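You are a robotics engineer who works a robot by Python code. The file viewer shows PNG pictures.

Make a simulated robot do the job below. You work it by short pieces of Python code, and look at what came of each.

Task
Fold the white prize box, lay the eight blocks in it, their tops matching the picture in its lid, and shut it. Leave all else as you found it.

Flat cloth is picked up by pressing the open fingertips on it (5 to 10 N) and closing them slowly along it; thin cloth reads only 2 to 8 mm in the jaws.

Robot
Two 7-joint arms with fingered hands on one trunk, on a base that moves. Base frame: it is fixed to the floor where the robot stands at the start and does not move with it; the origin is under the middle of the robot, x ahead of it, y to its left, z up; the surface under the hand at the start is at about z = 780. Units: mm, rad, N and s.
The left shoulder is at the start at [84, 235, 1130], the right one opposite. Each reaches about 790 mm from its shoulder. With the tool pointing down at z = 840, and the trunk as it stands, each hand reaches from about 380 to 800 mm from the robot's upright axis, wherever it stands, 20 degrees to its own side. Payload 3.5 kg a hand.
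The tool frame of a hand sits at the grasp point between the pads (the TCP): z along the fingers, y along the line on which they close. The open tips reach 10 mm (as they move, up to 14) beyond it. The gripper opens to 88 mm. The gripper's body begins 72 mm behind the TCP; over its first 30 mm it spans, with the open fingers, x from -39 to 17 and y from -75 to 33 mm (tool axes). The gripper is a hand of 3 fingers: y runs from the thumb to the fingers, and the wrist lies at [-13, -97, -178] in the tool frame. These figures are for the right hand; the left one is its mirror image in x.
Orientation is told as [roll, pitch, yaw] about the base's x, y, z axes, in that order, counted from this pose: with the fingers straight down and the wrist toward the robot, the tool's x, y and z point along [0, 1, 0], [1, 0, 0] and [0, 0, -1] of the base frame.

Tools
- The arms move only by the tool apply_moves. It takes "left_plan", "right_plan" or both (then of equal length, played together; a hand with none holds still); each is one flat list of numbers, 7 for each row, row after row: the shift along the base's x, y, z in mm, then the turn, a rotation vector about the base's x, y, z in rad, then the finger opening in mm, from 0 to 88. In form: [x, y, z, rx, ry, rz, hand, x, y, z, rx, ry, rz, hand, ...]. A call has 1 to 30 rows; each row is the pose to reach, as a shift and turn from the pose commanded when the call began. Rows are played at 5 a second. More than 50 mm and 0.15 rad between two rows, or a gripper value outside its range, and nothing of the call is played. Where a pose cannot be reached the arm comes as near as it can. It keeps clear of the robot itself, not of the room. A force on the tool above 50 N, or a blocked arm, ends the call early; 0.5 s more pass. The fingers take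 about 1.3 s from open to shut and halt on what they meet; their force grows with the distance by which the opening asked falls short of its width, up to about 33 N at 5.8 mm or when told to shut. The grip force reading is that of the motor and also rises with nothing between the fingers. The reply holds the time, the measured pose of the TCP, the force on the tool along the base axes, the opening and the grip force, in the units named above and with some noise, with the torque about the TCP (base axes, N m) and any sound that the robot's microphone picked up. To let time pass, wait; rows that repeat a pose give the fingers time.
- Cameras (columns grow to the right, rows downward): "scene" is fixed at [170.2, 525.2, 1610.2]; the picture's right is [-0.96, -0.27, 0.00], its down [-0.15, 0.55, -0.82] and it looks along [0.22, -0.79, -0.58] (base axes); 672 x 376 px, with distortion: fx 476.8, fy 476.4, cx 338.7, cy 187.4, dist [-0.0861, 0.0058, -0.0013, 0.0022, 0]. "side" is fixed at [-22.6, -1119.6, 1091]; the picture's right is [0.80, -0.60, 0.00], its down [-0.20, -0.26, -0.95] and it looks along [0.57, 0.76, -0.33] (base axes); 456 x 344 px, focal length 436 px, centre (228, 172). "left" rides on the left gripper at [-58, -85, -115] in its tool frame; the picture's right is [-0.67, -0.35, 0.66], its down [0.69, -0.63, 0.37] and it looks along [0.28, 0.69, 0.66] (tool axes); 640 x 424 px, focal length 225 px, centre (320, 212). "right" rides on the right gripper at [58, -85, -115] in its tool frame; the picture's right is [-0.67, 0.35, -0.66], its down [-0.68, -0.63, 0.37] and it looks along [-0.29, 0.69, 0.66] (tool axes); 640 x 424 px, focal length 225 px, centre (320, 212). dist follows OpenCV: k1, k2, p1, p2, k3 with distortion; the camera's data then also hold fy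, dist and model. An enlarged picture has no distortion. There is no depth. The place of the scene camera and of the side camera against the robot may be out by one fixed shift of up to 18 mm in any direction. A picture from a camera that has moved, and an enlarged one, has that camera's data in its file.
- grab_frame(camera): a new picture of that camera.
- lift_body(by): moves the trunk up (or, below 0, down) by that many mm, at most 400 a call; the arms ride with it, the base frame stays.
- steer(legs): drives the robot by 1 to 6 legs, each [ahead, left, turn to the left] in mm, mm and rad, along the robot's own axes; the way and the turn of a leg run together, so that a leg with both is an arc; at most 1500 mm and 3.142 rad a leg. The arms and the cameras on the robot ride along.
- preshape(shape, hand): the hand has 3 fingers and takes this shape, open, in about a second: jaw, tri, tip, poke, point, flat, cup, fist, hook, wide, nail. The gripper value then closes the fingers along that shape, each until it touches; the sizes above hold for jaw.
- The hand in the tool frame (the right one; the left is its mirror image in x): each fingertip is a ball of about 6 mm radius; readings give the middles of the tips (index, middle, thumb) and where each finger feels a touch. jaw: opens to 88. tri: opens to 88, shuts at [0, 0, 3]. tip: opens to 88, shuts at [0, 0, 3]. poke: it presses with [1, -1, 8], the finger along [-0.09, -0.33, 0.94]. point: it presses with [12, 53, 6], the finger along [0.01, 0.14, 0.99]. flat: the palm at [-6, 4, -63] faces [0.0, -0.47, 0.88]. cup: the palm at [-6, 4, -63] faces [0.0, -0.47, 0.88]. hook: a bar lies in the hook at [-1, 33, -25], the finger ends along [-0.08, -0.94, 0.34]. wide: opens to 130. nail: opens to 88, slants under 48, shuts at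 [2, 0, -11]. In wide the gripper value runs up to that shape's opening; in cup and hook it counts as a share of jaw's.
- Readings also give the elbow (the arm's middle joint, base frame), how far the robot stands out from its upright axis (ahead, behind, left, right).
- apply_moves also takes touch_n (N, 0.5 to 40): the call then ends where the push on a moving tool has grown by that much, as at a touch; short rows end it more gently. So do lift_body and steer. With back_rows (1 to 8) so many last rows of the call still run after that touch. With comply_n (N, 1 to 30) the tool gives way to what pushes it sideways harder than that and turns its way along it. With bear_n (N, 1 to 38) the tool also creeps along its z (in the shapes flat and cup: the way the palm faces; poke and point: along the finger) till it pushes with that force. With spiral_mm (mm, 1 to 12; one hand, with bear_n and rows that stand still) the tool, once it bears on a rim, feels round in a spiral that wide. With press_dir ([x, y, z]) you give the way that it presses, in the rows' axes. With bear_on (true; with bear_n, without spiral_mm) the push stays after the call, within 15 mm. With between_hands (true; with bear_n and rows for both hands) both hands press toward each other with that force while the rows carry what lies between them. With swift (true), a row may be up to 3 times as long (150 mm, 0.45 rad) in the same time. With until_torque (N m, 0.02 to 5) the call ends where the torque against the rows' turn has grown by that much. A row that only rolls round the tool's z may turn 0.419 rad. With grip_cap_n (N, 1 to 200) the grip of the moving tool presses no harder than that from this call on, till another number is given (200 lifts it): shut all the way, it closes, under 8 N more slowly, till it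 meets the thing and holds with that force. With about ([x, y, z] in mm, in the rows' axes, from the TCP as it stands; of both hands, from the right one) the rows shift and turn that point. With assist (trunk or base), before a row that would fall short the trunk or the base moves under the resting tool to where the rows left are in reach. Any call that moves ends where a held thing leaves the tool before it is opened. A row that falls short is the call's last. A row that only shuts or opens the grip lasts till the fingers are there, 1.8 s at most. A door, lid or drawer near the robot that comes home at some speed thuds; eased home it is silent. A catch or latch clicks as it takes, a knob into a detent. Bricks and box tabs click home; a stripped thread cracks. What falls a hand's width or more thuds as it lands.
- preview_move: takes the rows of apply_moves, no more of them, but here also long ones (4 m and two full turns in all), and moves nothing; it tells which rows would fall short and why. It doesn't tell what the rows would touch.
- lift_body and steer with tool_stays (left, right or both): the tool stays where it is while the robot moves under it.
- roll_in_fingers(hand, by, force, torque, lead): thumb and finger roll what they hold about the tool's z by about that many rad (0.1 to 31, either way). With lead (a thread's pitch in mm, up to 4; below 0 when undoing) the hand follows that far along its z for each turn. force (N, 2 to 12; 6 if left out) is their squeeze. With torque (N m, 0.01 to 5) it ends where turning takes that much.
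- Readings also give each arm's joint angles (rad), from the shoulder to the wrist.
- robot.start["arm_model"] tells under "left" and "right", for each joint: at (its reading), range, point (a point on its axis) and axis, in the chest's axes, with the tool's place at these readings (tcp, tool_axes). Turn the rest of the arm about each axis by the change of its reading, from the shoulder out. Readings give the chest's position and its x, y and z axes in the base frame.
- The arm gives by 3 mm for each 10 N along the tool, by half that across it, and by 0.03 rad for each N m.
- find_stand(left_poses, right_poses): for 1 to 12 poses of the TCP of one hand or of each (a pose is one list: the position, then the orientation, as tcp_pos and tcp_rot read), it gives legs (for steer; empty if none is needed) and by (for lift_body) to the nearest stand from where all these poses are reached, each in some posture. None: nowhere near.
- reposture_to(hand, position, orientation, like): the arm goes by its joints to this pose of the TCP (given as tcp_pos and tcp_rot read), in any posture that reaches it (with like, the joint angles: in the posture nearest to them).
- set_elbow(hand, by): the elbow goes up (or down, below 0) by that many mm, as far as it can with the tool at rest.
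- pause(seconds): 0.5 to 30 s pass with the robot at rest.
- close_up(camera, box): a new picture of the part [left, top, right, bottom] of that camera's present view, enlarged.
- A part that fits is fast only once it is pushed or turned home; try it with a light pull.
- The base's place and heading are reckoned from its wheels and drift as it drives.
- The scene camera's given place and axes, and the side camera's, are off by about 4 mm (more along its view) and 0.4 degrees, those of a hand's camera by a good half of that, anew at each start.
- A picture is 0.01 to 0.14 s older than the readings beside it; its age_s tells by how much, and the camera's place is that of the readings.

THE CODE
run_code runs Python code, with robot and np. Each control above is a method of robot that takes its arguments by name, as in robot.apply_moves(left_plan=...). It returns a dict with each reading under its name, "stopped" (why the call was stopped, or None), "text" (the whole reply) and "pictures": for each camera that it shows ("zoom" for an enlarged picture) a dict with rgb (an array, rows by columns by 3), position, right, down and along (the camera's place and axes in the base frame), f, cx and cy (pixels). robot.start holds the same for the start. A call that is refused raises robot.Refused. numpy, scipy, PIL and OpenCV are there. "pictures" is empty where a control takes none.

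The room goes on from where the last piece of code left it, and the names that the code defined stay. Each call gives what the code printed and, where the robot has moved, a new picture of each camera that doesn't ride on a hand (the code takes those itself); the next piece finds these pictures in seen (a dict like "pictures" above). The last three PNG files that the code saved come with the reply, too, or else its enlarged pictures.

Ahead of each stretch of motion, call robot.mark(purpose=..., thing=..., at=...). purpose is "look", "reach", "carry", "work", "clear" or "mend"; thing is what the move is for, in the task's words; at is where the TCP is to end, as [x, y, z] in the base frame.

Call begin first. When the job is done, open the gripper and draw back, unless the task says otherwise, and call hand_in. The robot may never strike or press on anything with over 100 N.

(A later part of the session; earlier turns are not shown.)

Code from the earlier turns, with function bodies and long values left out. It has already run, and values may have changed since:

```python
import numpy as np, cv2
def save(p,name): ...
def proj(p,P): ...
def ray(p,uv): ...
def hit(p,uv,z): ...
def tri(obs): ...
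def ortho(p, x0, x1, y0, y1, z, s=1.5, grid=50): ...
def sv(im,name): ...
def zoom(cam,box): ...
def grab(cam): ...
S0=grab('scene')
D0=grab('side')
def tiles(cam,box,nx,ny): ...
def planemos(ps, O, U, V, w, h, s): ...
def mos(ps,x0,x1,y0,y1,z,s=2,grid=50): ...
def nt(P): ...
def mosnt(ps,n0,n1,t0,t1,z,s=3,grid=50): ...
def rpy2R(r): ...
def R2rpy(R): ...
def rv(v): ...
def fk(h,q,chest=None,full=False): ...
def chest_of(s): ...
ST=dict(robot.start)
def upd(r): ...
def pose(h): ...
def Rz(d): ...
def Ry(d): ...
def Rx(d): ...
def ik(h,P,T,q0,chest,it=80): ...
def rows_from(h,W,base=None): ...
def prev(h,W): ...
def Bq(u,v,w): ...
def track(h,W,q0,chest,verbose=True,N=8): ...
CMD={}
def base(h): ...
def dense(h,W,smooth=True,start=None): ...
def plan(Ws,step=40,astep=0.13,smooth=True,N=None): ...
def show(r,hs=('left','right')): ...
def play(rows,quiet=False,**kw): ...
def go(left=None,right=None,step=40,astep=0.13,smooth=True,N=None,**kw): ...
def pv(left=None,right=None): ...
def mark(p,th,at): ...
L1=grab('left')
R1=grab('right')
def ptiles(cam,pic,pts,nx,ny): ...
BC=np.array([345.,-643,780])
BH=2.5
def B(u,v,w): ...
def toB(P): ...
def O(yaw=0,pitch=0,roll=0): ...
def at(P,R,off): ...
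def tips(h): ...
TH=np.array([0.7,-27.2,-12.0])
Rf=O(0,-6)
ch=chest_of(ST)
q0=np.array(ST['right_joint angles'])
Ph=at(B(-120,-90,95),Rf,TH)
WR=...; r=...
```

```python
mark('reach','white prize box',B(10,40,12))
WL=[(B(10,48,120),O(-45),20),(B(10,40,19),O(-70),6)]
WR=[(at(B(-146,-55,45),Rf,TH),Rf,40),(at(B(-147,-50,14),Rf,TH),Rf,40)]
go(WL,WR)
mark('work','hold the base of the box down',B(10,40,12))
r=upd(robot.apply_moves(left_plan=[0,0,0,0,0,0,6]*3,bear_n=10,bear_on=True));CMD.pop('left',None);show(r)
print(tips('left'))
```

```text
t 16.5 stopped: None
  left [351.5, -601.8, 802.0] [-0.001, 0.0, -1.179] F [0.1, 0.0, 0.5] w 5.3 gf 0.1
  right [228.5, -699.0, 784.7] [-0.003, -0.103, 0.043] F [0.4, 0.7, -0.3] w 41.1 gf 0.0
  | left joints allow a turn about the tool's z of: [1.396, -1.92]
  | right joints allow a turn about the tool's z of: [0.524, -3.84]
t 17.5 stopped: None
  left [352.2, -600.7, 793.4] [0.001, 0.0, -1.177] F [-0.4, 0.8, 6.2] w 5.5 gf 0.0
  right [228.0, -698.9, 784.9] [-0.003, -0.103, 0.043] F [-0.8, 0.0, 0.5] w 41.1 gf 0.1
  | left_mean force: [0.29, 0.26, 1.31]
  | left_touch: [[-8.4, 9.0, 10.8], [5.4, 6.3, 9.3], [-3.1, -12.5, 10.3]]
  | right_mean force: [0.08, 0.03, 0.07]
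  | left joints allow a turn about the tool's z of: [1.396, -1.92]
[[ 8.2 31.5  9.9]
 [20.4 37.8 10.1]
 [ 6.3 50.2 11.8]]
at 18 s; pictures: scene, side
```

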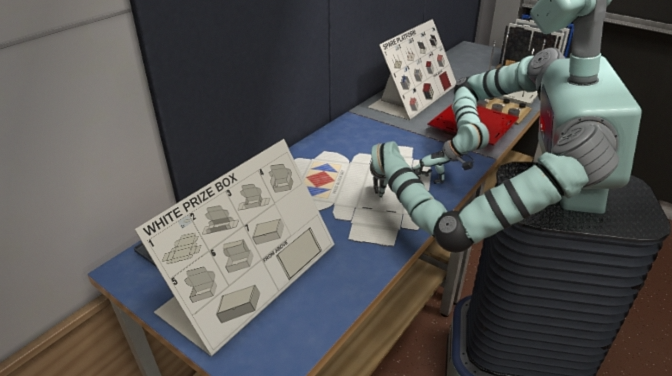

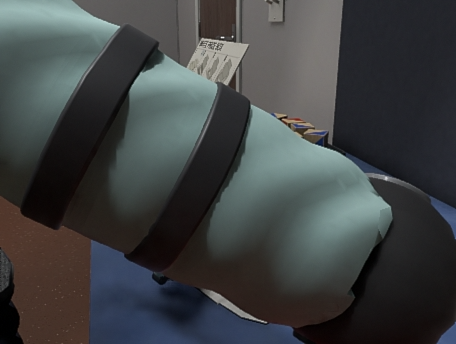

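```python
mark('reach','front wall of the box',at(B(-147,-50,6),Rf,TH))
r=go(right=[(at(B(-146,-50,3),Rf,TH),Rf,40)],step=3,touch_n=2.0)
print(tips('right'),r['left_ft_force'])
def look(cam,P,half=60,name=None,gam=0.8):
    p=grab(cam);uv=proj(p,P);H,W=p['rgb'].shape[:2];hy=half*H/W
    cx=np.clip(uv[0],half,W-half);cy=np.clip(uv[1],hy,H-hy)
    z=zoom(cam,[int(cx-half),int(cy-hy),int(cx+half),int(cy+hy)])
    if name: sv((255*(np.asarray(z['rgb'])/255.)**gam).astype(np.uint8),name)
    return z
look('right',B(-138,-50,5),60,'a.png');save(grab('left'),'b.png');look('scene',B(-138,-50,5),56,'c.png');
```

```text
t 18.8 stopped: stopped in row 4 (right hand): the force on the tool changed by as much as was asked; the commanded pose now lies on the row's line, as far along as the tool got
  right [228.9, -698.1, 779.8] [-0.002, -0.1, 0.045] F [-1.2, -0.1, 0.5] w 42.1 gf 0.0
  | left_touch: [[-8.0, 9.0, 9.8], -, [-3.0, -13.2, 9.2]]
  | right_touch: [-, -, [-2.1, -23.5, -5.1]]
  | right joints allow a turn about the tool's z of: [0.524, -3.84]
  | stopped in row 4 (right hand): the force on the tool changed by as much as was asked; the commanded pose now lies on the row's line, as far along as the tool got
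[[ -93.4  -50.2   13. ]
 [-125.   -56.9   39.5]
 [-146.7  -49.3    9. ]] [-1.1, 2.2, 10.5]
at 19 s; pictures: scene, side, a.png, b.png, c.png
```

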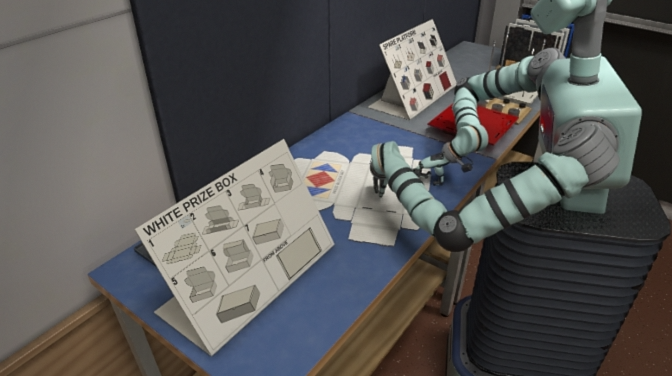

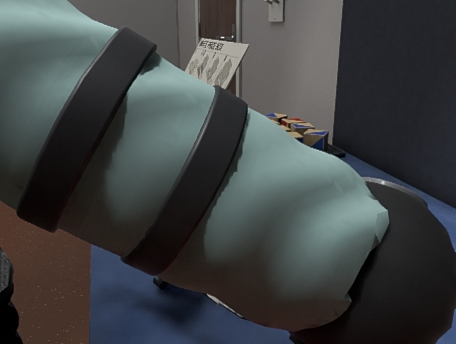

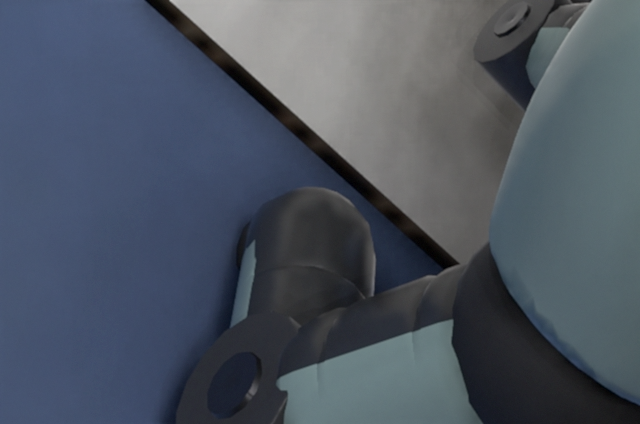

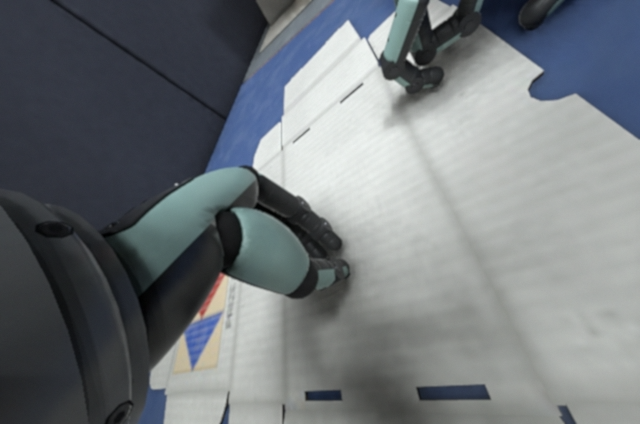

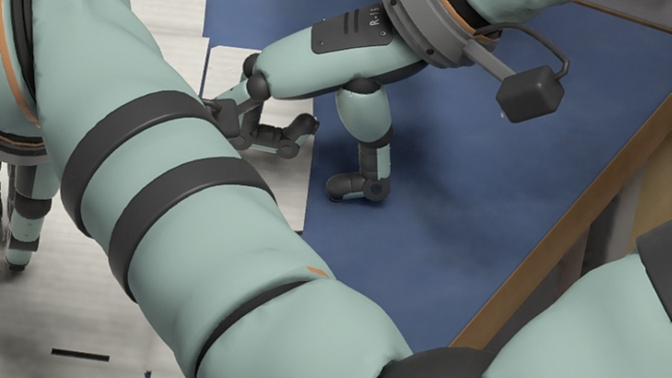

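```python
zz=look('right',B(-138,-50,5),60)
print([toB(hit(zz,uv,784.5)) for uv in [(165,2),(455,258)]],[toB(hit(zz,uv,781.8)) for uv in [(145,2),(440,268)]])
mark('work','front wall of the box',at(B(-135,-50,8),Rf,TH))
d=Rz(BH)@np.array([1.,0,0])
rows=[]
for k in [0,3,6,9,11,11]: rows+=list(d*k)+[0,0,0,40]
r=upd(robot.apply_moves(right_plan=[float(x) for x in rows],bear_n=3));CMD.pop('right',None);show(r)
print(tips('right'))
look('right',B(-134,-50,5),60,'a.png');look('scene',B(-138,-50,5),56,'c.png');
```

```text
[array([-130.1,  -22.2,    4.5]), array([-129.2,  -69.9,    4.5])] [array([-129.7,  -21.1,    1.8]), array([-129.6,  -70.2,    1.8])]
t 20.5 stopped: None
  left [352.2, -601.4, 791.9] [0.001, 0.002, -1.177] F [0.0, 0.1, 10.5] w 6.9 gf 0.0
  right [238.9, -698.7, 777.1] [-0.002, -0.1, 0.045] F [-1.3, 0.2, 2.9] w 41.0 gf 0.0
  | left_touch: [[-7.8, 9.3, 10.2], -, [-2.6, -12.7, 10.4]]
  | right_touch: [-, -, [-0.1, -24.6, -6.0]]
  | right joints allow a turn about the tool's z of: [0.524, -3.84]
[[ -83.4  -51.3   10.3]
 [-115.   -57.9   36.8]
 [-136.4  -51.1    5.7]]
at 21 s; pictures: scene, side, a.png, c.png
```

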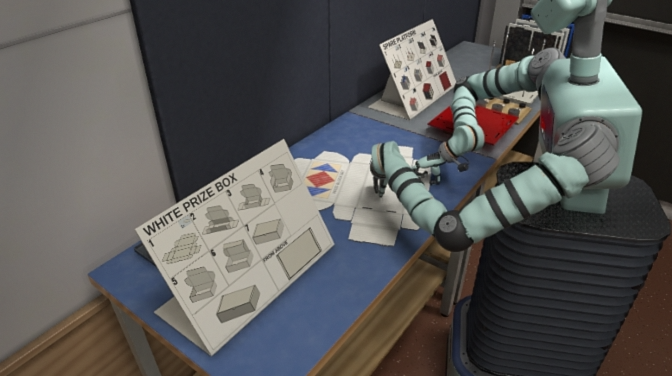

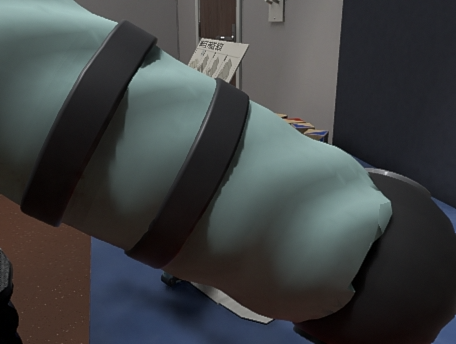

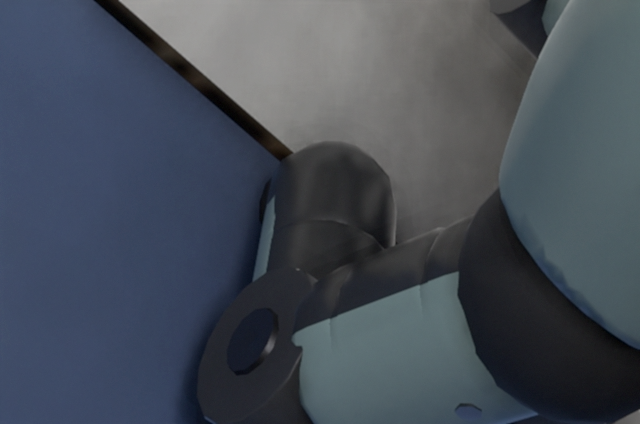

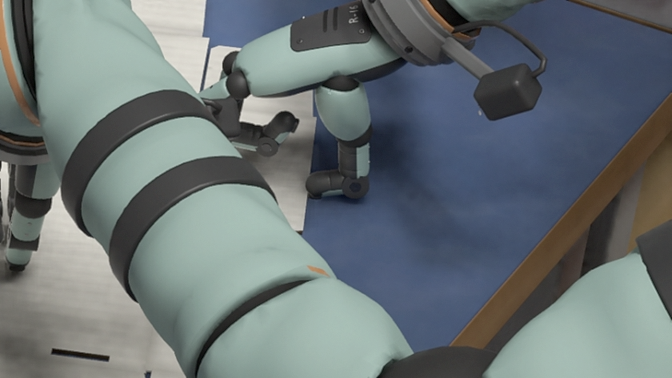

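```python
rows=[]
for k in [2,4,5,5,5]: rows+=list(d*k)+[0,0,0,40]
r=upd(robot.apply_moves(right_plan=[float(x) for x in rows],bear_n=3));CMD.pop('right',None);show(r)
print(tips('right'),r['right_fingertips'])
look('right',B(-134,-50,5),60,'a.png');look('scene',B(-138,-50,5),56,'c.png');
```

```text
t 22.0 stopped: None
  left [352.8, -601.4, 792.3] [0.001, -0.002, -1.177] F [1.8, 1.3, 11.4] w 3.0 gf 0.0
  right [244.2, -699.0, 778.8] [0.0, -0.1, 0.045] F [-5.3, -1.6, 2.2] w 41.4 gf 0.1
  | left_mean force: [2.08, 0.73, 10.36]
  | left_touch: [[-9.4, 9.0, 10.1], -, [-3.0, -11.9, 10.1]]
  | right_mean force: [-5.19, -1.46, 2.52]
  | right_touch: [-, -, [-0.5, -24.5, -5.9]]
  | right joints allow a turn about the tool's z of: [0.524, -3.84]
[[ -78.1  -51.8   12. ]
 [-109.7  -58.6   38.4]
 [-132.5  -50.6    7.4]] [[-0.3, 26.2, -10.6], [-7.0, -2.6, -40.1], [1.0, -28.3, -11.5]]
at 22 s; pictures: scene, side, a.png, c.png
```

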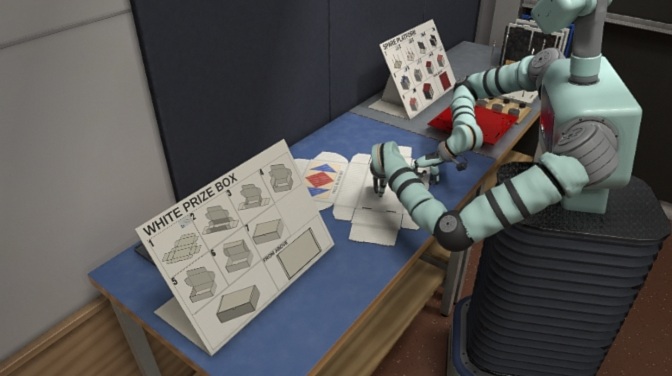

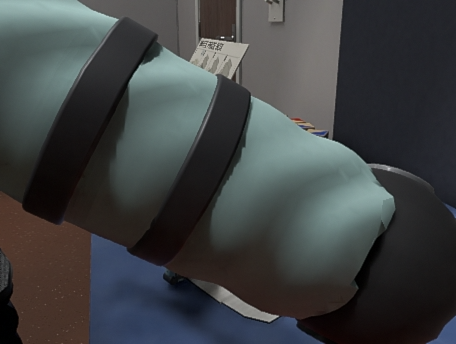

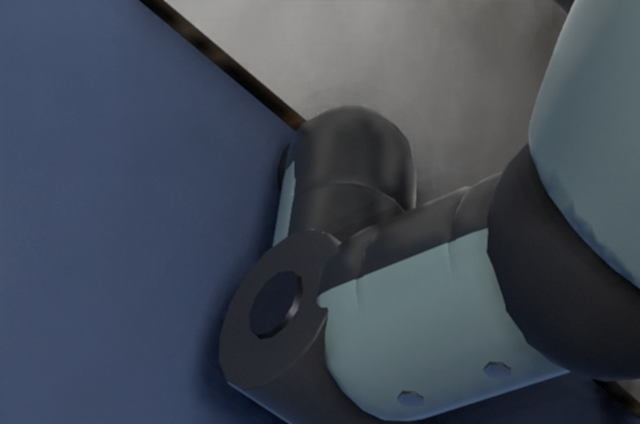

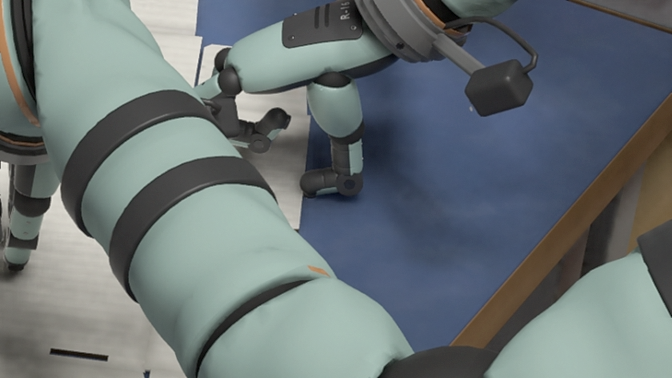

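```python
p0,R0_=pose('right')
def arcd(r,a): a=np.radians(a);return Rz(BH)@np.array([r*(1-np.cos(a)),0,r*np.sin(a)])
W=[(p0+arcd(65,a)+d*e,Rf,40) for a,e in [(2,.3),(5,.5),(9,.8),(14,1),(20,1),(25,1)]]
mark('work','front wall of the box',W[-1][0])
r=play({'right':W+[W[-1]]*2})
print(tips('right'))
save(grab('left'),'b.png');look('right',B(-124,-50,30),80,'a.png');look('scene',B(-118,-50,15),56,'c.png');
```

```text
t 24.1 stopped: None
  right [251.4, -697.8, 804.7] [0.002, -0.109, 0.046] F [-0.1, 1.0, -0.5] w 40.9 gf 0.0
  | left_mean force: [1.43, -0.19, 10.18]
  | left_touch: [[-7.7, 9.1, 9.9], -, [-3.7, -13.4, 9.8]]
  | right_mean force: [-0.28, 0.47, 0.12]
  | right joints allow a turn about the tool's z of: [0.524, -1.396]
[[ -71.   -50.9   38.1]
 [-102.8  -57.8   64.3]
 [-124.3  -51.2   33.6]]
at 24 s; pictures: scene, side, b.png, a.png, c.png
```

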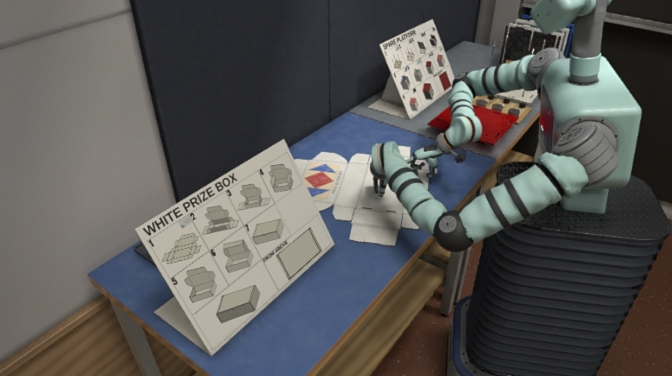

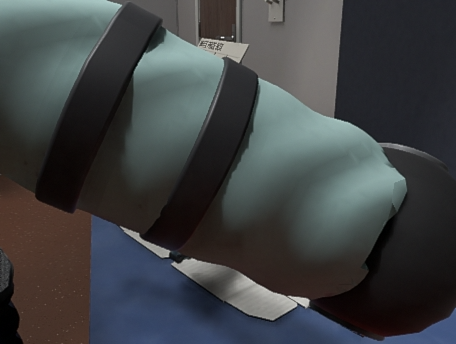

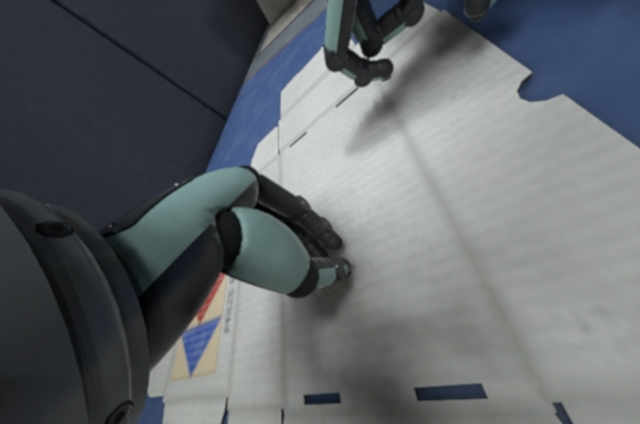

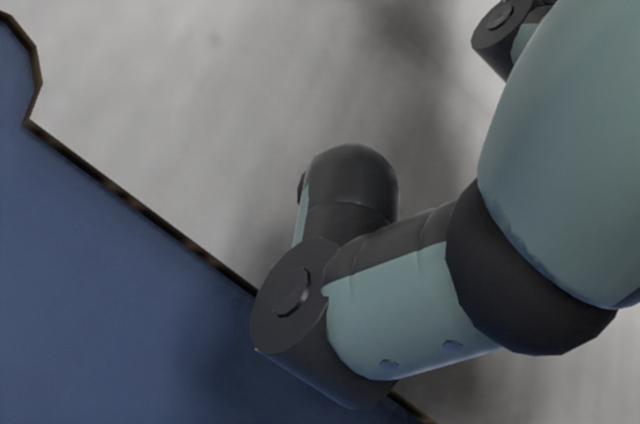

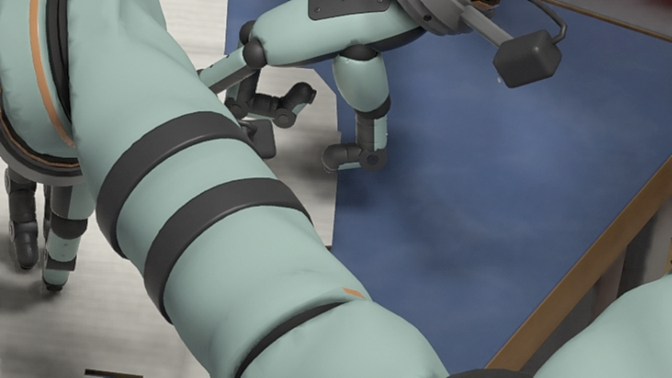

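```python
TT=2.8
PAN={}
def addp(nm,par,hp,hd,poly): PAN[nm]=(par,np.array(list(hp)+[TT/2]) if hp is not None else None,np.array(list(hd)+[0.]) if hd is not None else None,np.array([list(p)+[TT] for p in poly],float))
addp('base',None,None,None,[(-66,-123),(66,-123),(66,123),(-66,123)])
addp('front','base',(-66,0),(0,1),[(-66,-119.5),(-132.5,-119.5),(-132.5,-11),(-122,0),(-132.5,11),(-132.5,119.5),(-66,119.5)])
addp('back','base',(66,0),(0,-1),[(66,-119.5),(133.5,-119.5),(133.5,119.5),(66,119.5)])
addp('lid','back',(133.5,0),(0,-1),[(133.5,-112),(264,-112),(264,112),(133.5,112)])
addp('tuck','lid',(262,0),(0,-1),[(264,-108),(305,-108),(319,-102),(324.5,-88),(324.5,88),(319,102),(305,108),(264,108)])
for sn,s in(('R',-1),('L',1)):
    addp('fe'+sn,'front',(0,s*118.5),(s,0),[(-130.5,s*119),(-128.3,s*156),(-115,s*181.5),(-74,s*182),(-69.8,s*178),(-69.8,s*119)])
    addp('be'+sn,'back',(0,s*118.5),(s,0),[(130.5,s*119),(128.3,s*156),(115,s*181.5),(74,s*182),(69.8,s*178),(69.8,s*119)])
    addp('out'+sn,'base',(0,s*122.5),(s,0),[(-68.5,s*123),(-68.5,s*189),(68.5,s*189),(68.5,s*123)])
    addp('rid'+sn,'out'+sn,(0,s*188.5),(s,0),[(-64,s*189),(-64,s*195),(64,s*195),(64,s*189)])
    addp('in'+sn,'rid'+sn,(0,s*195),(s,0),[(-64,s*195),(-61,s*260),(-48,s*260),(-47,s*263),(-24,s*263),(-23,s*260),(23,s*260),(24,s*263),(47,s*263),(48,s*260),(61,s*260),(64,s*195)])
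    addp('wing'+sn,'lid',(0,s*110),(s,0),[(134.5,s*112),(140,s*129),(160,s*151),(192,s*169.3),(237,s*169),(256.8,s*112)])
ANG={k:0. for k in PAN}
def ptf(nm,A=None):
    A=A or ANG;par,hp,hd,_=PAN[nm]
    if par is None: return np.eye(3),np.zeros(3)
    R,p=ptf(par,A);Ri=rv(hd*np.radians(A[nm]));return R@Ri,p+R@(hp-Ri@hp)
def ppt(nm,q,A=None):
    R,p=ptf(nm,A);return R@np.array(q,float)+p
def Bv(Q): return BC+np.asarray(Q,float)@Rz(BH).T
def overlay(pic,name=None,A=None,gam=0.8,only=None,scale=1):
    im=(255*(np.asarray(pic['rgb'])/255.)**gam).astype(np.uint8).copy()
    if scale!=1: im=cv2.resize(im,None,fx=scale,fy=scale,interpolation=cv2.INTER_CUBIC)
    polys=[]
    for nm in PAN:
        if only and nm not in only: continue
        R,p=ptf(nm,A);polys.append(PAN[nm][3]@R.T+p)
    for u in(-35,35):
        for v in(-116,116): polys.append(np.array([[u-13.5,v-2,TT],[u+13.5,v-2,TT],[u+13.5,v+2,TT],[u-13.5,v+2,TT]]))
    for Q in polys:
        Q=Bv(Q)
        for a,b in zip(Q,np.roll(Q,-1,0)):
            S=a+(b-a)*np.linspace(0,1,12)[:,None];ok=(S-pic['position'])@pic['along']>15
            uv=proj(pic,S)*scale-0.5
            for i in range(11):
                if ok[i] and ok[i+1] and np.abs(uv[i:i+2]).max()<5000: cv2.line(im,tuple((uv[i]*8).astype(int)),tuple((uv[i+1]*8).astype(int)),(255,0,0),1,cv2.LINE_AA,3)
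    if name: sv(im,name)
    return im
def bmos(ps,u0,u1,v0,v1,w=TT,s=3,grid=20):
    im=planemos(ps,B(u1,v1,w),-Rz(BH)[:,1],-Rz(BH)[:,0],v1-v0,u1-u0,s);H,W=im.shape[:2]
    if not grid: return im
    ov=im.copy()
    for x in range(int(np.ceil(u0/grid))*grid,int(u1)+1,grid):
        v=int((u1-x)*s);cv2.line(ov,(0,v),(W,v),(0,255,0),1)
        for q in(ov,im):cv2.putText(q,str(x),(2,v-2),0,0.4,(255,0,0),1)
    for y in range(int(np.ceil(v0/grid))*grid,int(v1)+1,grid):
        u=int((v1-y)*s);cv2.line(ov,(u,0),(u,H),(0,255,0),1)
        for q in(ov,im):cv2.putText(q,str(y),(u+2,12),0,0.4,(255,0,0),1)
    return cv2.addWeighted(im,0.75,ov,0.25,0)
L2=grab('left');R2=grab('right')
cs=[B(u,v,3) for u in(-140,100) for v in(-190,130)]
TL2=tiles('left',[240,3,636,420],2,3);TR2=tiles('right',[100,3,500,420],2,3)
sv(bmos(TL2,-150,140,-200,140),'a.png');sv(bmos(TR2,-150,140,-200,140),'b.png');overlay(R2,'c.png',scale=1.5);
```

```text
at 24 s; pictures: a.png, b.png, c.png
```

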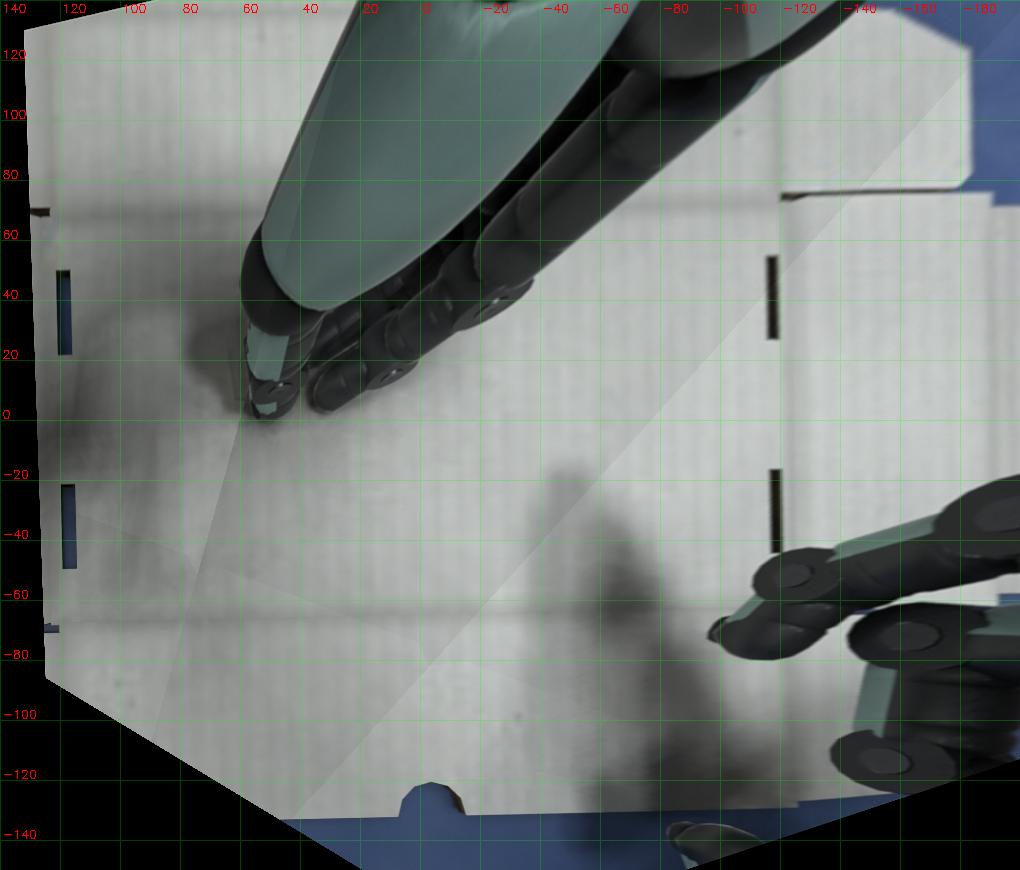

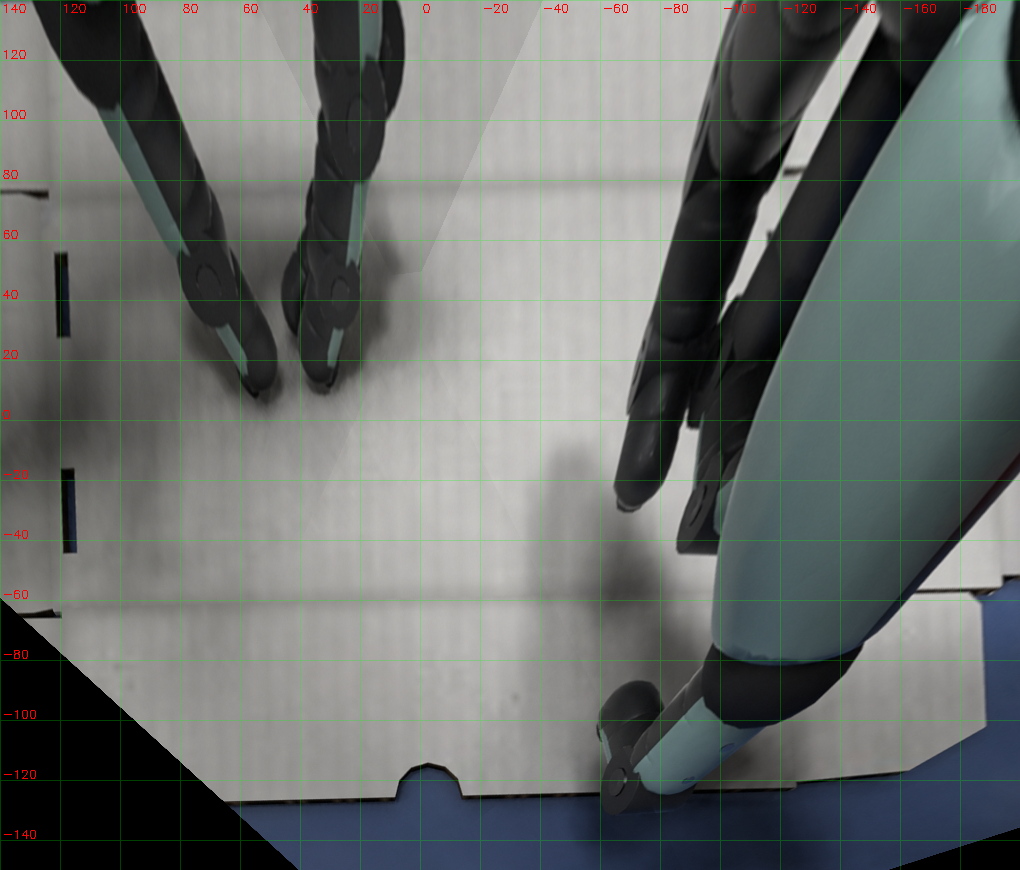

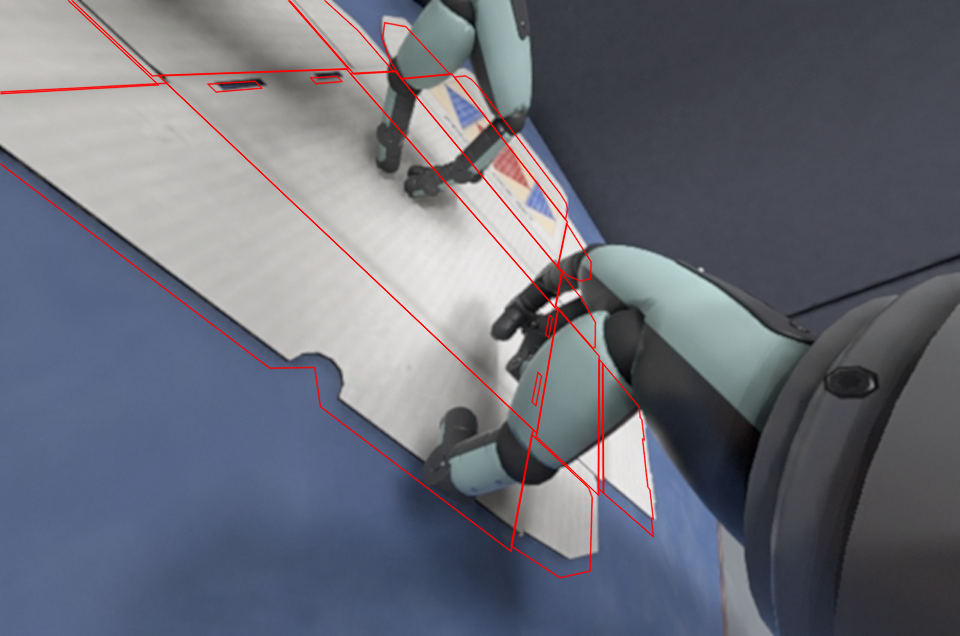

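```python
pl,Rl=pose('left');pr,Rr=pose('right')
def big(z,name,g=0.5,s=1.6): sv(cv2.resize((255*(np.asarray(z['rgb'])/255.)**g).astype(np.uint8),None,fx=s,fy=s,interpolation=cv2.INTER_CUBIC),name)
za=look('right',pl,40);big(za,'a.png')
zb2=look('left',pr+Rr@np.array([0,10,-12]),70);big(zb2,'b.png')
zc=look('right',pr+Rr@np.array([0,-28,-12]),40);big(zc,'c.png')
print(za['f'],zb2['f'],zc['f'])
```

```text
1798.0 1027.4 1798.0
at 24 s; pictures: a.png, b.png, c.png
```

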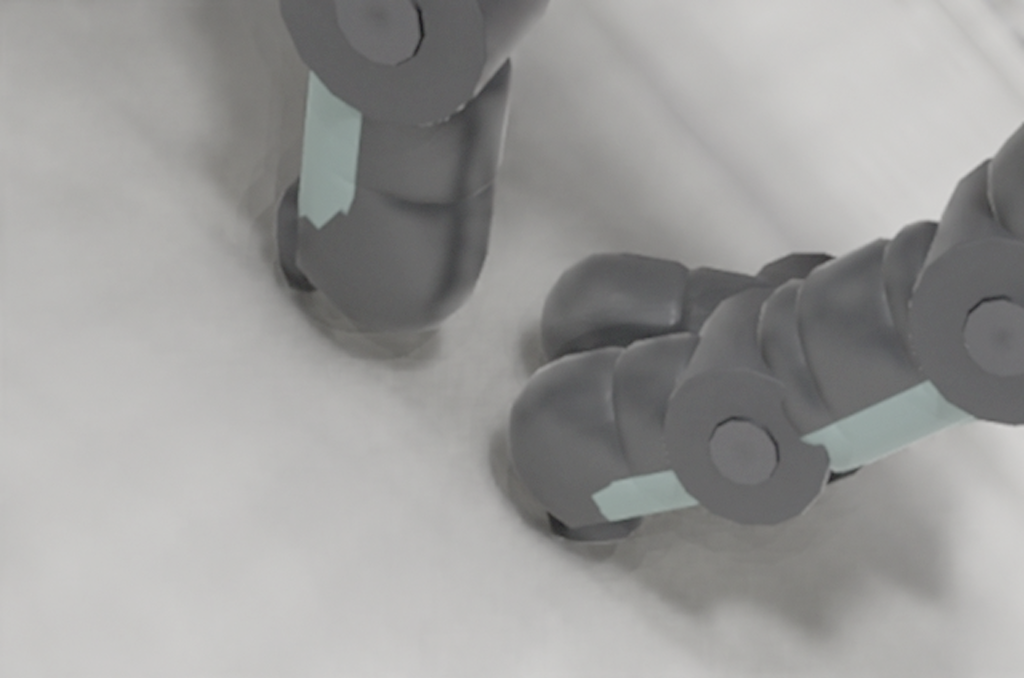

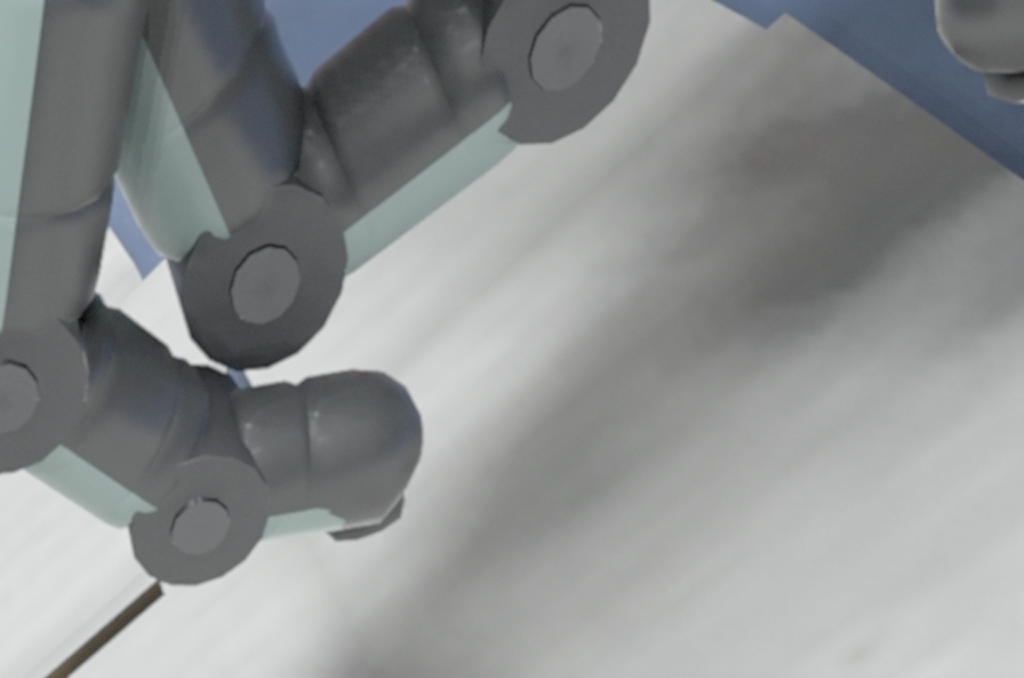

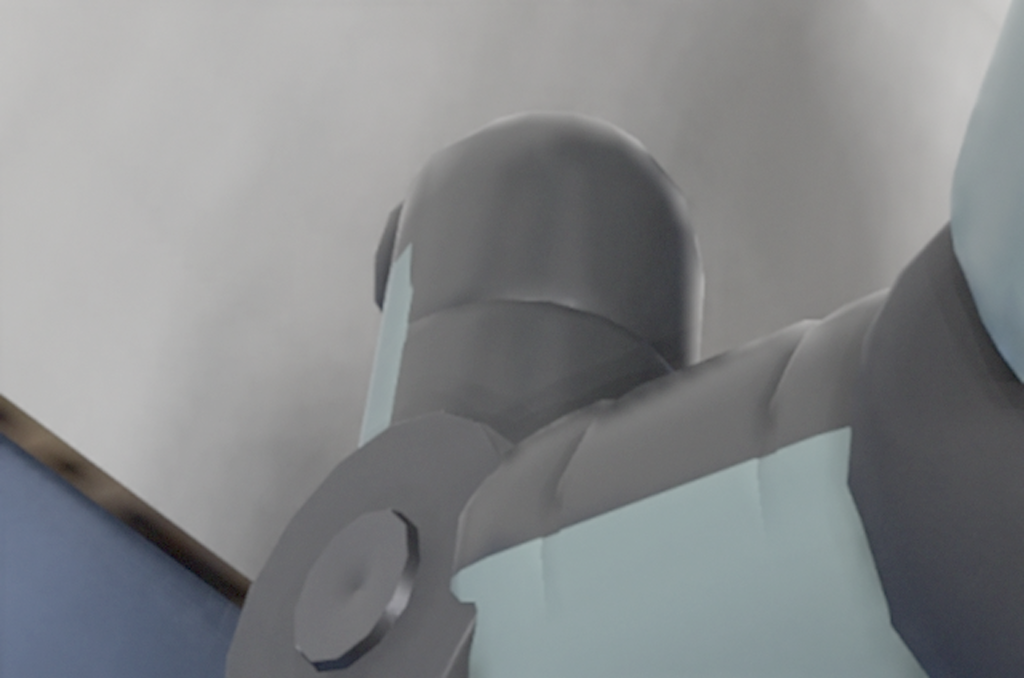

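```python
def tipw(h,i): p,R=pose(h);return p+R@np.array(ST[h+'_fingertips'][i])
def resid(z,uv,P):
    o,dd=ray(z,uv);e=(P-o)-dd*((P-o)@dd);return np.round(Rz(BH).T@e,1),round(float(np.linalg.norm(P-o)))
print('R sees L thumb',resid(za,np.array([395,232])/1.6,tipw('left',2)))
print('R sees L idx',resid(za,np.array([597,435])/1.6,tipw('left',0)))
print('R sees L mid',resid(za,np.array([622,335])/1.6,tipw('left',1)))
print('L sees R idx',resid(zb2,np.array([358,435])/1.6,tipw('right',0)))
print('R sees R thumb',resid(zc,np.array([550,262])/1.6,tipw('right',2)))
def marktips(z,name,g=0.5,s=1.5):
    im=cv2.resize((255*(np.asarray(z['rgb'])/255.)**g).astype(np.uint8),None,fx=s,fy=s,interpolation=cv2.INTER_CUBIC)
    for h in('left','right'):
        for i in range(3):
            P=tipw(h,i);dz=(P-z['position'])@z['along']
            if dz>20:
                uv=proj(z,P)*s
                if np.abs(uv).max()<4000: cv2.circle(im,tuple(uv.astype(int)),int(6*z['f']*s/dz),(255,0,0),1)
    sv(im,name)
marktips(look('left',pl,40),'a.png');marktips(look('right',pr+Rr@np.array([0,0,-12]),90),'b.png');marktips(look('scene',(pl+pr)/2,60),'c.png')
```

```text
R sees L thumb (array([-1.5, -2.1, -3.4]), 234)
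R sees L idx (array([-1.6, -1.9, -3.2]), 234)
R sees L mid (array([-1.4, -2.2, -3.2]), 246)
L sees R idx (array([ 3. ,  1. , -1.7]), 177)
R sees R thumb (array([-2.7, -1.1, -1.3]), 131)
at 24 s; pictures: a.png, b.png, c.png
```

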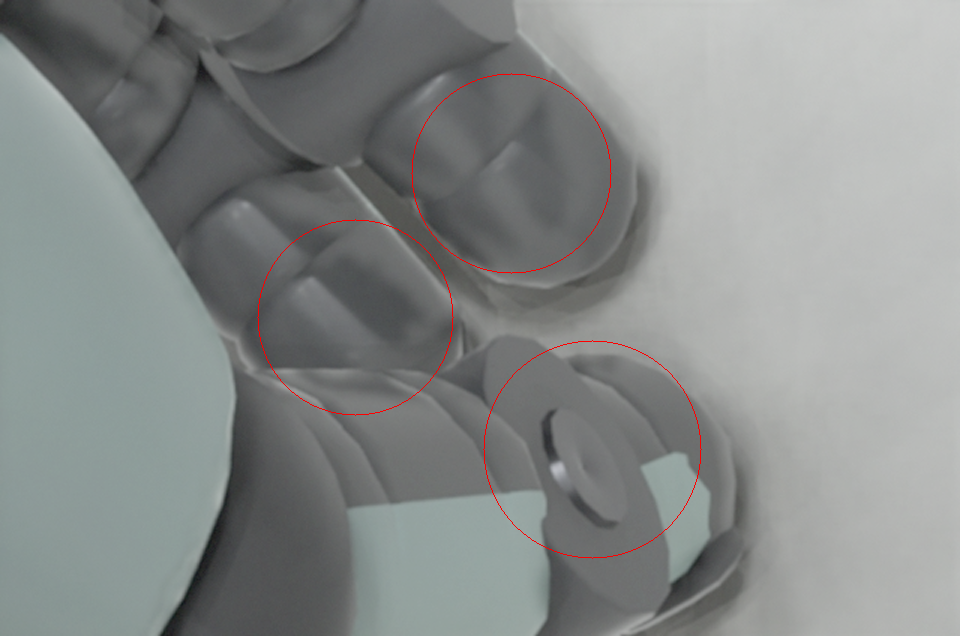

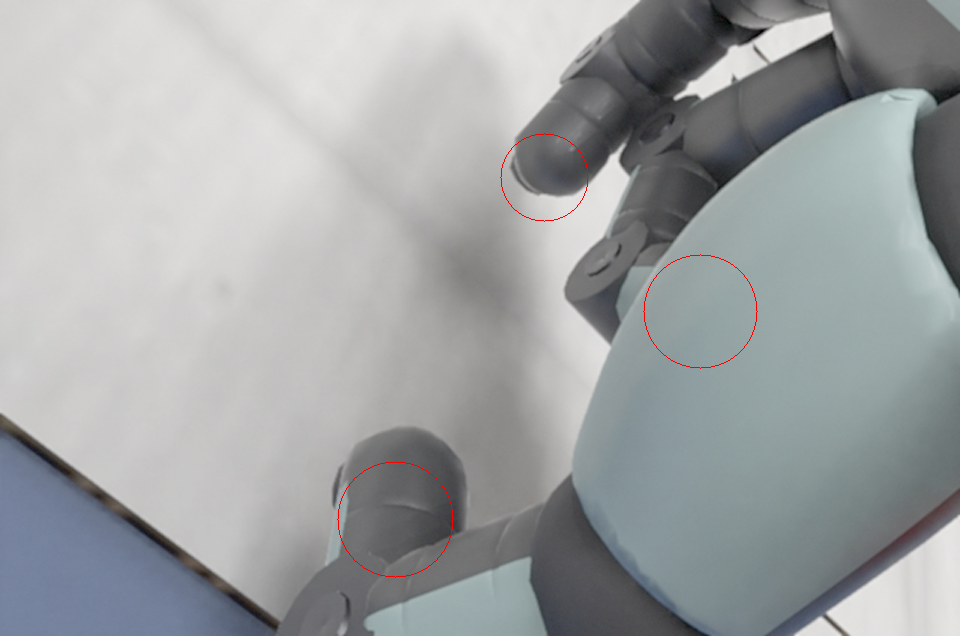

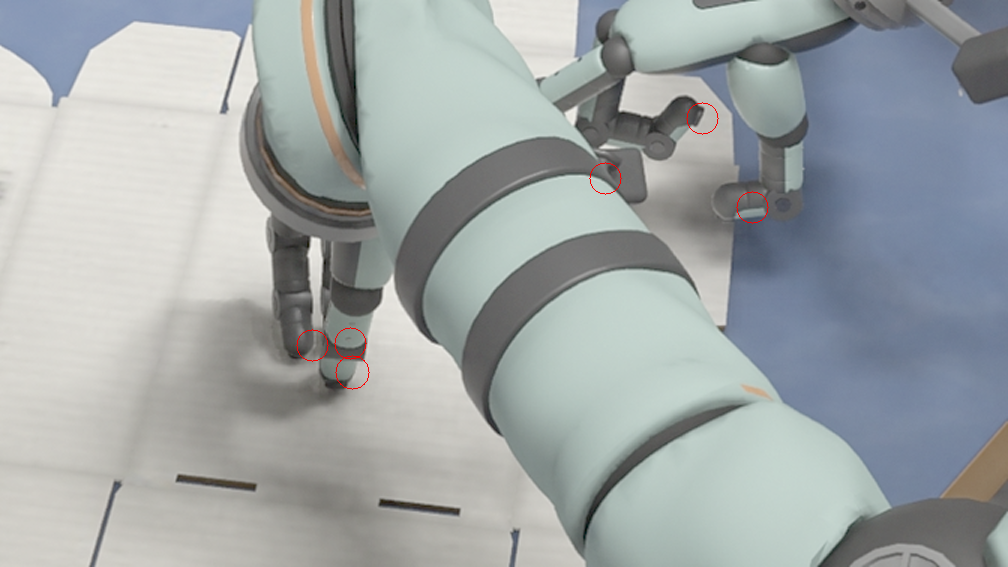

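```python
from scipy.optimize import least_squares
LM={'LB':(35,115.5),'LF':(-35,115.5),'RB':(35,-115.5),'RF':(-35,-115.5),'no':(-121.5,0),'wL':(237,169),'wR':(237,-169),'wR2':(192,-169),'eRB':(115,-181),'fR':(-132,-119.5),'eRF':(-115,-181)}
def m1(px,z): return np.array([710-px[1]/2,-350-px[0]/2,z])
def m2(px): return B(140-px[1]/3,140-px[0]/3,2.8)
OBS=[]
def addobs(cam,pic,P,tgt,sig): OBS.append((cam,pic,(np.asarray(P)-pic['position'])/np.linalg.norm(np.asarray(P)-pic['position']),tgt,sig))
for cam,pic,z,D in [('left',L1,783,dict(LB=(355,674),LF=(360.5,813.5),RB=(818,656),RF=(824,795),no=(600,976),wL=(233,280),wR=(905,252),wR2=(909,343),eRB=(941,492))),
 ('right',R1,783,dict(LB=(346.5,667),LF=(353.5,807),RB=(811.5,644),RF=(818,785),no=(594,968),wL=(222,269),wR=(897,236),wR2=(902,326),eRB=(935,478))),
 ('scene',S0,782,dict(LB=(361.5,659),LF=(368.5,797),RB=(819,637),RF=(825.5,774),no=(606,956),wR=(900,238),wR2=(905,327),eRB=(939,475))),
 ('side',D0,782,dict(LB=(351,658),LF=(358,798),RB=(814,633),RF=(820,773),no=(601,959),wL=(228,264),wR=(897,227),wR2=(901,316),eRB=(936,468)))]:
    for k,px in D.items(): addobs(cam,pic,m1(px,z),(0,k),0.7)
for cam,pic,D in [('left',L2,dict(LB=(64,312),LF=(69,526),RB=(773,297),RF=(776,511),no=(432,782),eRB=(971,49),fR=(798,807))),('right',R2,dict(LB=(62,295),LF=(69,510),no=(428,764),fR=(797,787),eRF=(986,726)))]:
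    for k,px in D.items(): addobs(cam,pic,m2(px),(1,k),0.6)
def addtip(cam,z,uv,P,sig=0.7): o,dd=ray(z,uv);addobs(cam,z,o+dd*100,np.array(P),sig)
addtip('right',za,np.array([395,232])/1.6,tipw('left',2));addtip('right',za,np.array([597,435])/1.6,tipw('left',0));addtip('right',za,np.array([622,335])/1.6,tipw('left',1))
addtip('left',zb2,np.array([358,435])/1.6,tipw('right',0));addtip('right',zc,np.array([550,262])/1.6,tipw('right',2))
zl=look('left',pl,40);zr2=look('right',pr+Rr@np.array([0,0,-12]),90);zs2=look('scene',(pl+pr)/2,60)
addtip('left',zl,np.array([535,185])/1.5,tipw('left',0));addtip('left',zl,np.array([625,465])/1.5,tipw('left',2));addtip('right',zr2,np.array([550,158])/1.5,tipw('right',0))
addtip('scene',zs2,np.array([729,201])/1.5,tipw('right',2),1);addtip('scene',zs2,np.array([684,111])/1.5,tipw('right',0),1);addtip('scene',zs2,np.array([298,343])/1.5,tipw('left',1),1);addtip('scene',zs2,np.array([338,371])/1.5,tipw('left',2),1)
CN=['left','right','scene','side'];LK=list(LM)
HC={'left':(np.array([-0.67,-0.35,0.66]),),'right':()}
def camR(pic): return np.array([pic['right'],pic['down'],pic['along']]).T
def fun(x):
    out=[]
    for cam,pic,dd,tgt,sig in OBS:
        c=x[CN.index(cam)*6:][:6];Rc=camR(pic);o=pic['position']+Rc@c[:3];d2=rv(Rc@c[3:]/1000)@dd
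        if isinstance(tgt,tuple):
            b=x[24+3*tgt[0]:][:3];q=np.array(LM[tgt[1]])+x[31+2*LK.index(tgt[1]):][:2]
            P=np.array([b[0],b[1],x[30]])+Rz(b[2])@np.r_[q,0]
        else: P=tgt
        e=(P-o)-d2*((P-o)@d2);out+=list(e/sig)
    for i,s in enumerate([(2.5,4.5),(2.5,4.5),(12,8),(12,8)]): out+=list(x[6*i:6*i+3]/s[0])+list(x[6*i+3:6*i+6]/s[1])
    out+=list(x[31:]/1.5);out.append((x[30]-783.5)/1.0)
    return np.array(out)
x0=np.r_[np.zeros(24),345,-643,2.5,349,-643,3.7,783,np.zeros(2*len(LK))]
sol=least_squares(fun,x0);x=sol.x
print(np.sqrt(np.mean(sol.fun**2)));print(x[:24].reshape(4,6).round(1));print(x[24:31].round(2));print({k:(np.array(LM[k])+x[31+2*i:][:2]).round(1) for i,k in enumerate(LK)})
CAL={c:x[6*i:6*i+6].copy() for i,c in enumerate(CN)}
def fix(cam,p):
    p=dict(p);Rc=camR(p);c=CAL[cam];p['position']=p['position']+Rc@c[:3];Q=rv(Rc@c[3:]/1000)
    for k in('right','down','along'):p[k]=Q@p[k]
    return p
def zoom(cam,box): return fix(cam,robot.close_up(camera=cam,box=box)['pictures']['zoom'])
def grab(cam): return fix(cam,robot.grab_frame(camera=cam)['pictures'][cam])
```

```text
2.523126430439927
[[ -0.1   1.    8.    2.1  -2.1  -3.7]
 [ -1.2   3.1   5.4   3.3  -3.1   5. ]
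 [ 22.2  25.7  31.   15.9 -12.6   7.2]
 [ -4.4   3.3   4.2   1.7   2.3   5.3]]
[ 347.47 -641.61    2.57  349.81 -644.07    3.83  780.93]
{'LB': array([ 35. , 114.6]), 'LF': array([-34. , 114.6]), 'RB': array([  35.6, -115.8]), 'RF': array([ -33.5, -115.5]), 'no': array([-118.9,   -0.6]), 'wL': array([234.9, 167.5]), 'wR': array([ 233.2, -167.6]), 'wR2': array([ 188.7, -167.7]), 'eRB': array([ 114. , -180.6]), 'fR': array([-130.2, -119.5]), 'eRF': array([-112.3, -179.9])}
at 24 s; pictures: 183_zoom.png, 185_zoom.png, 187_zoom.png
```

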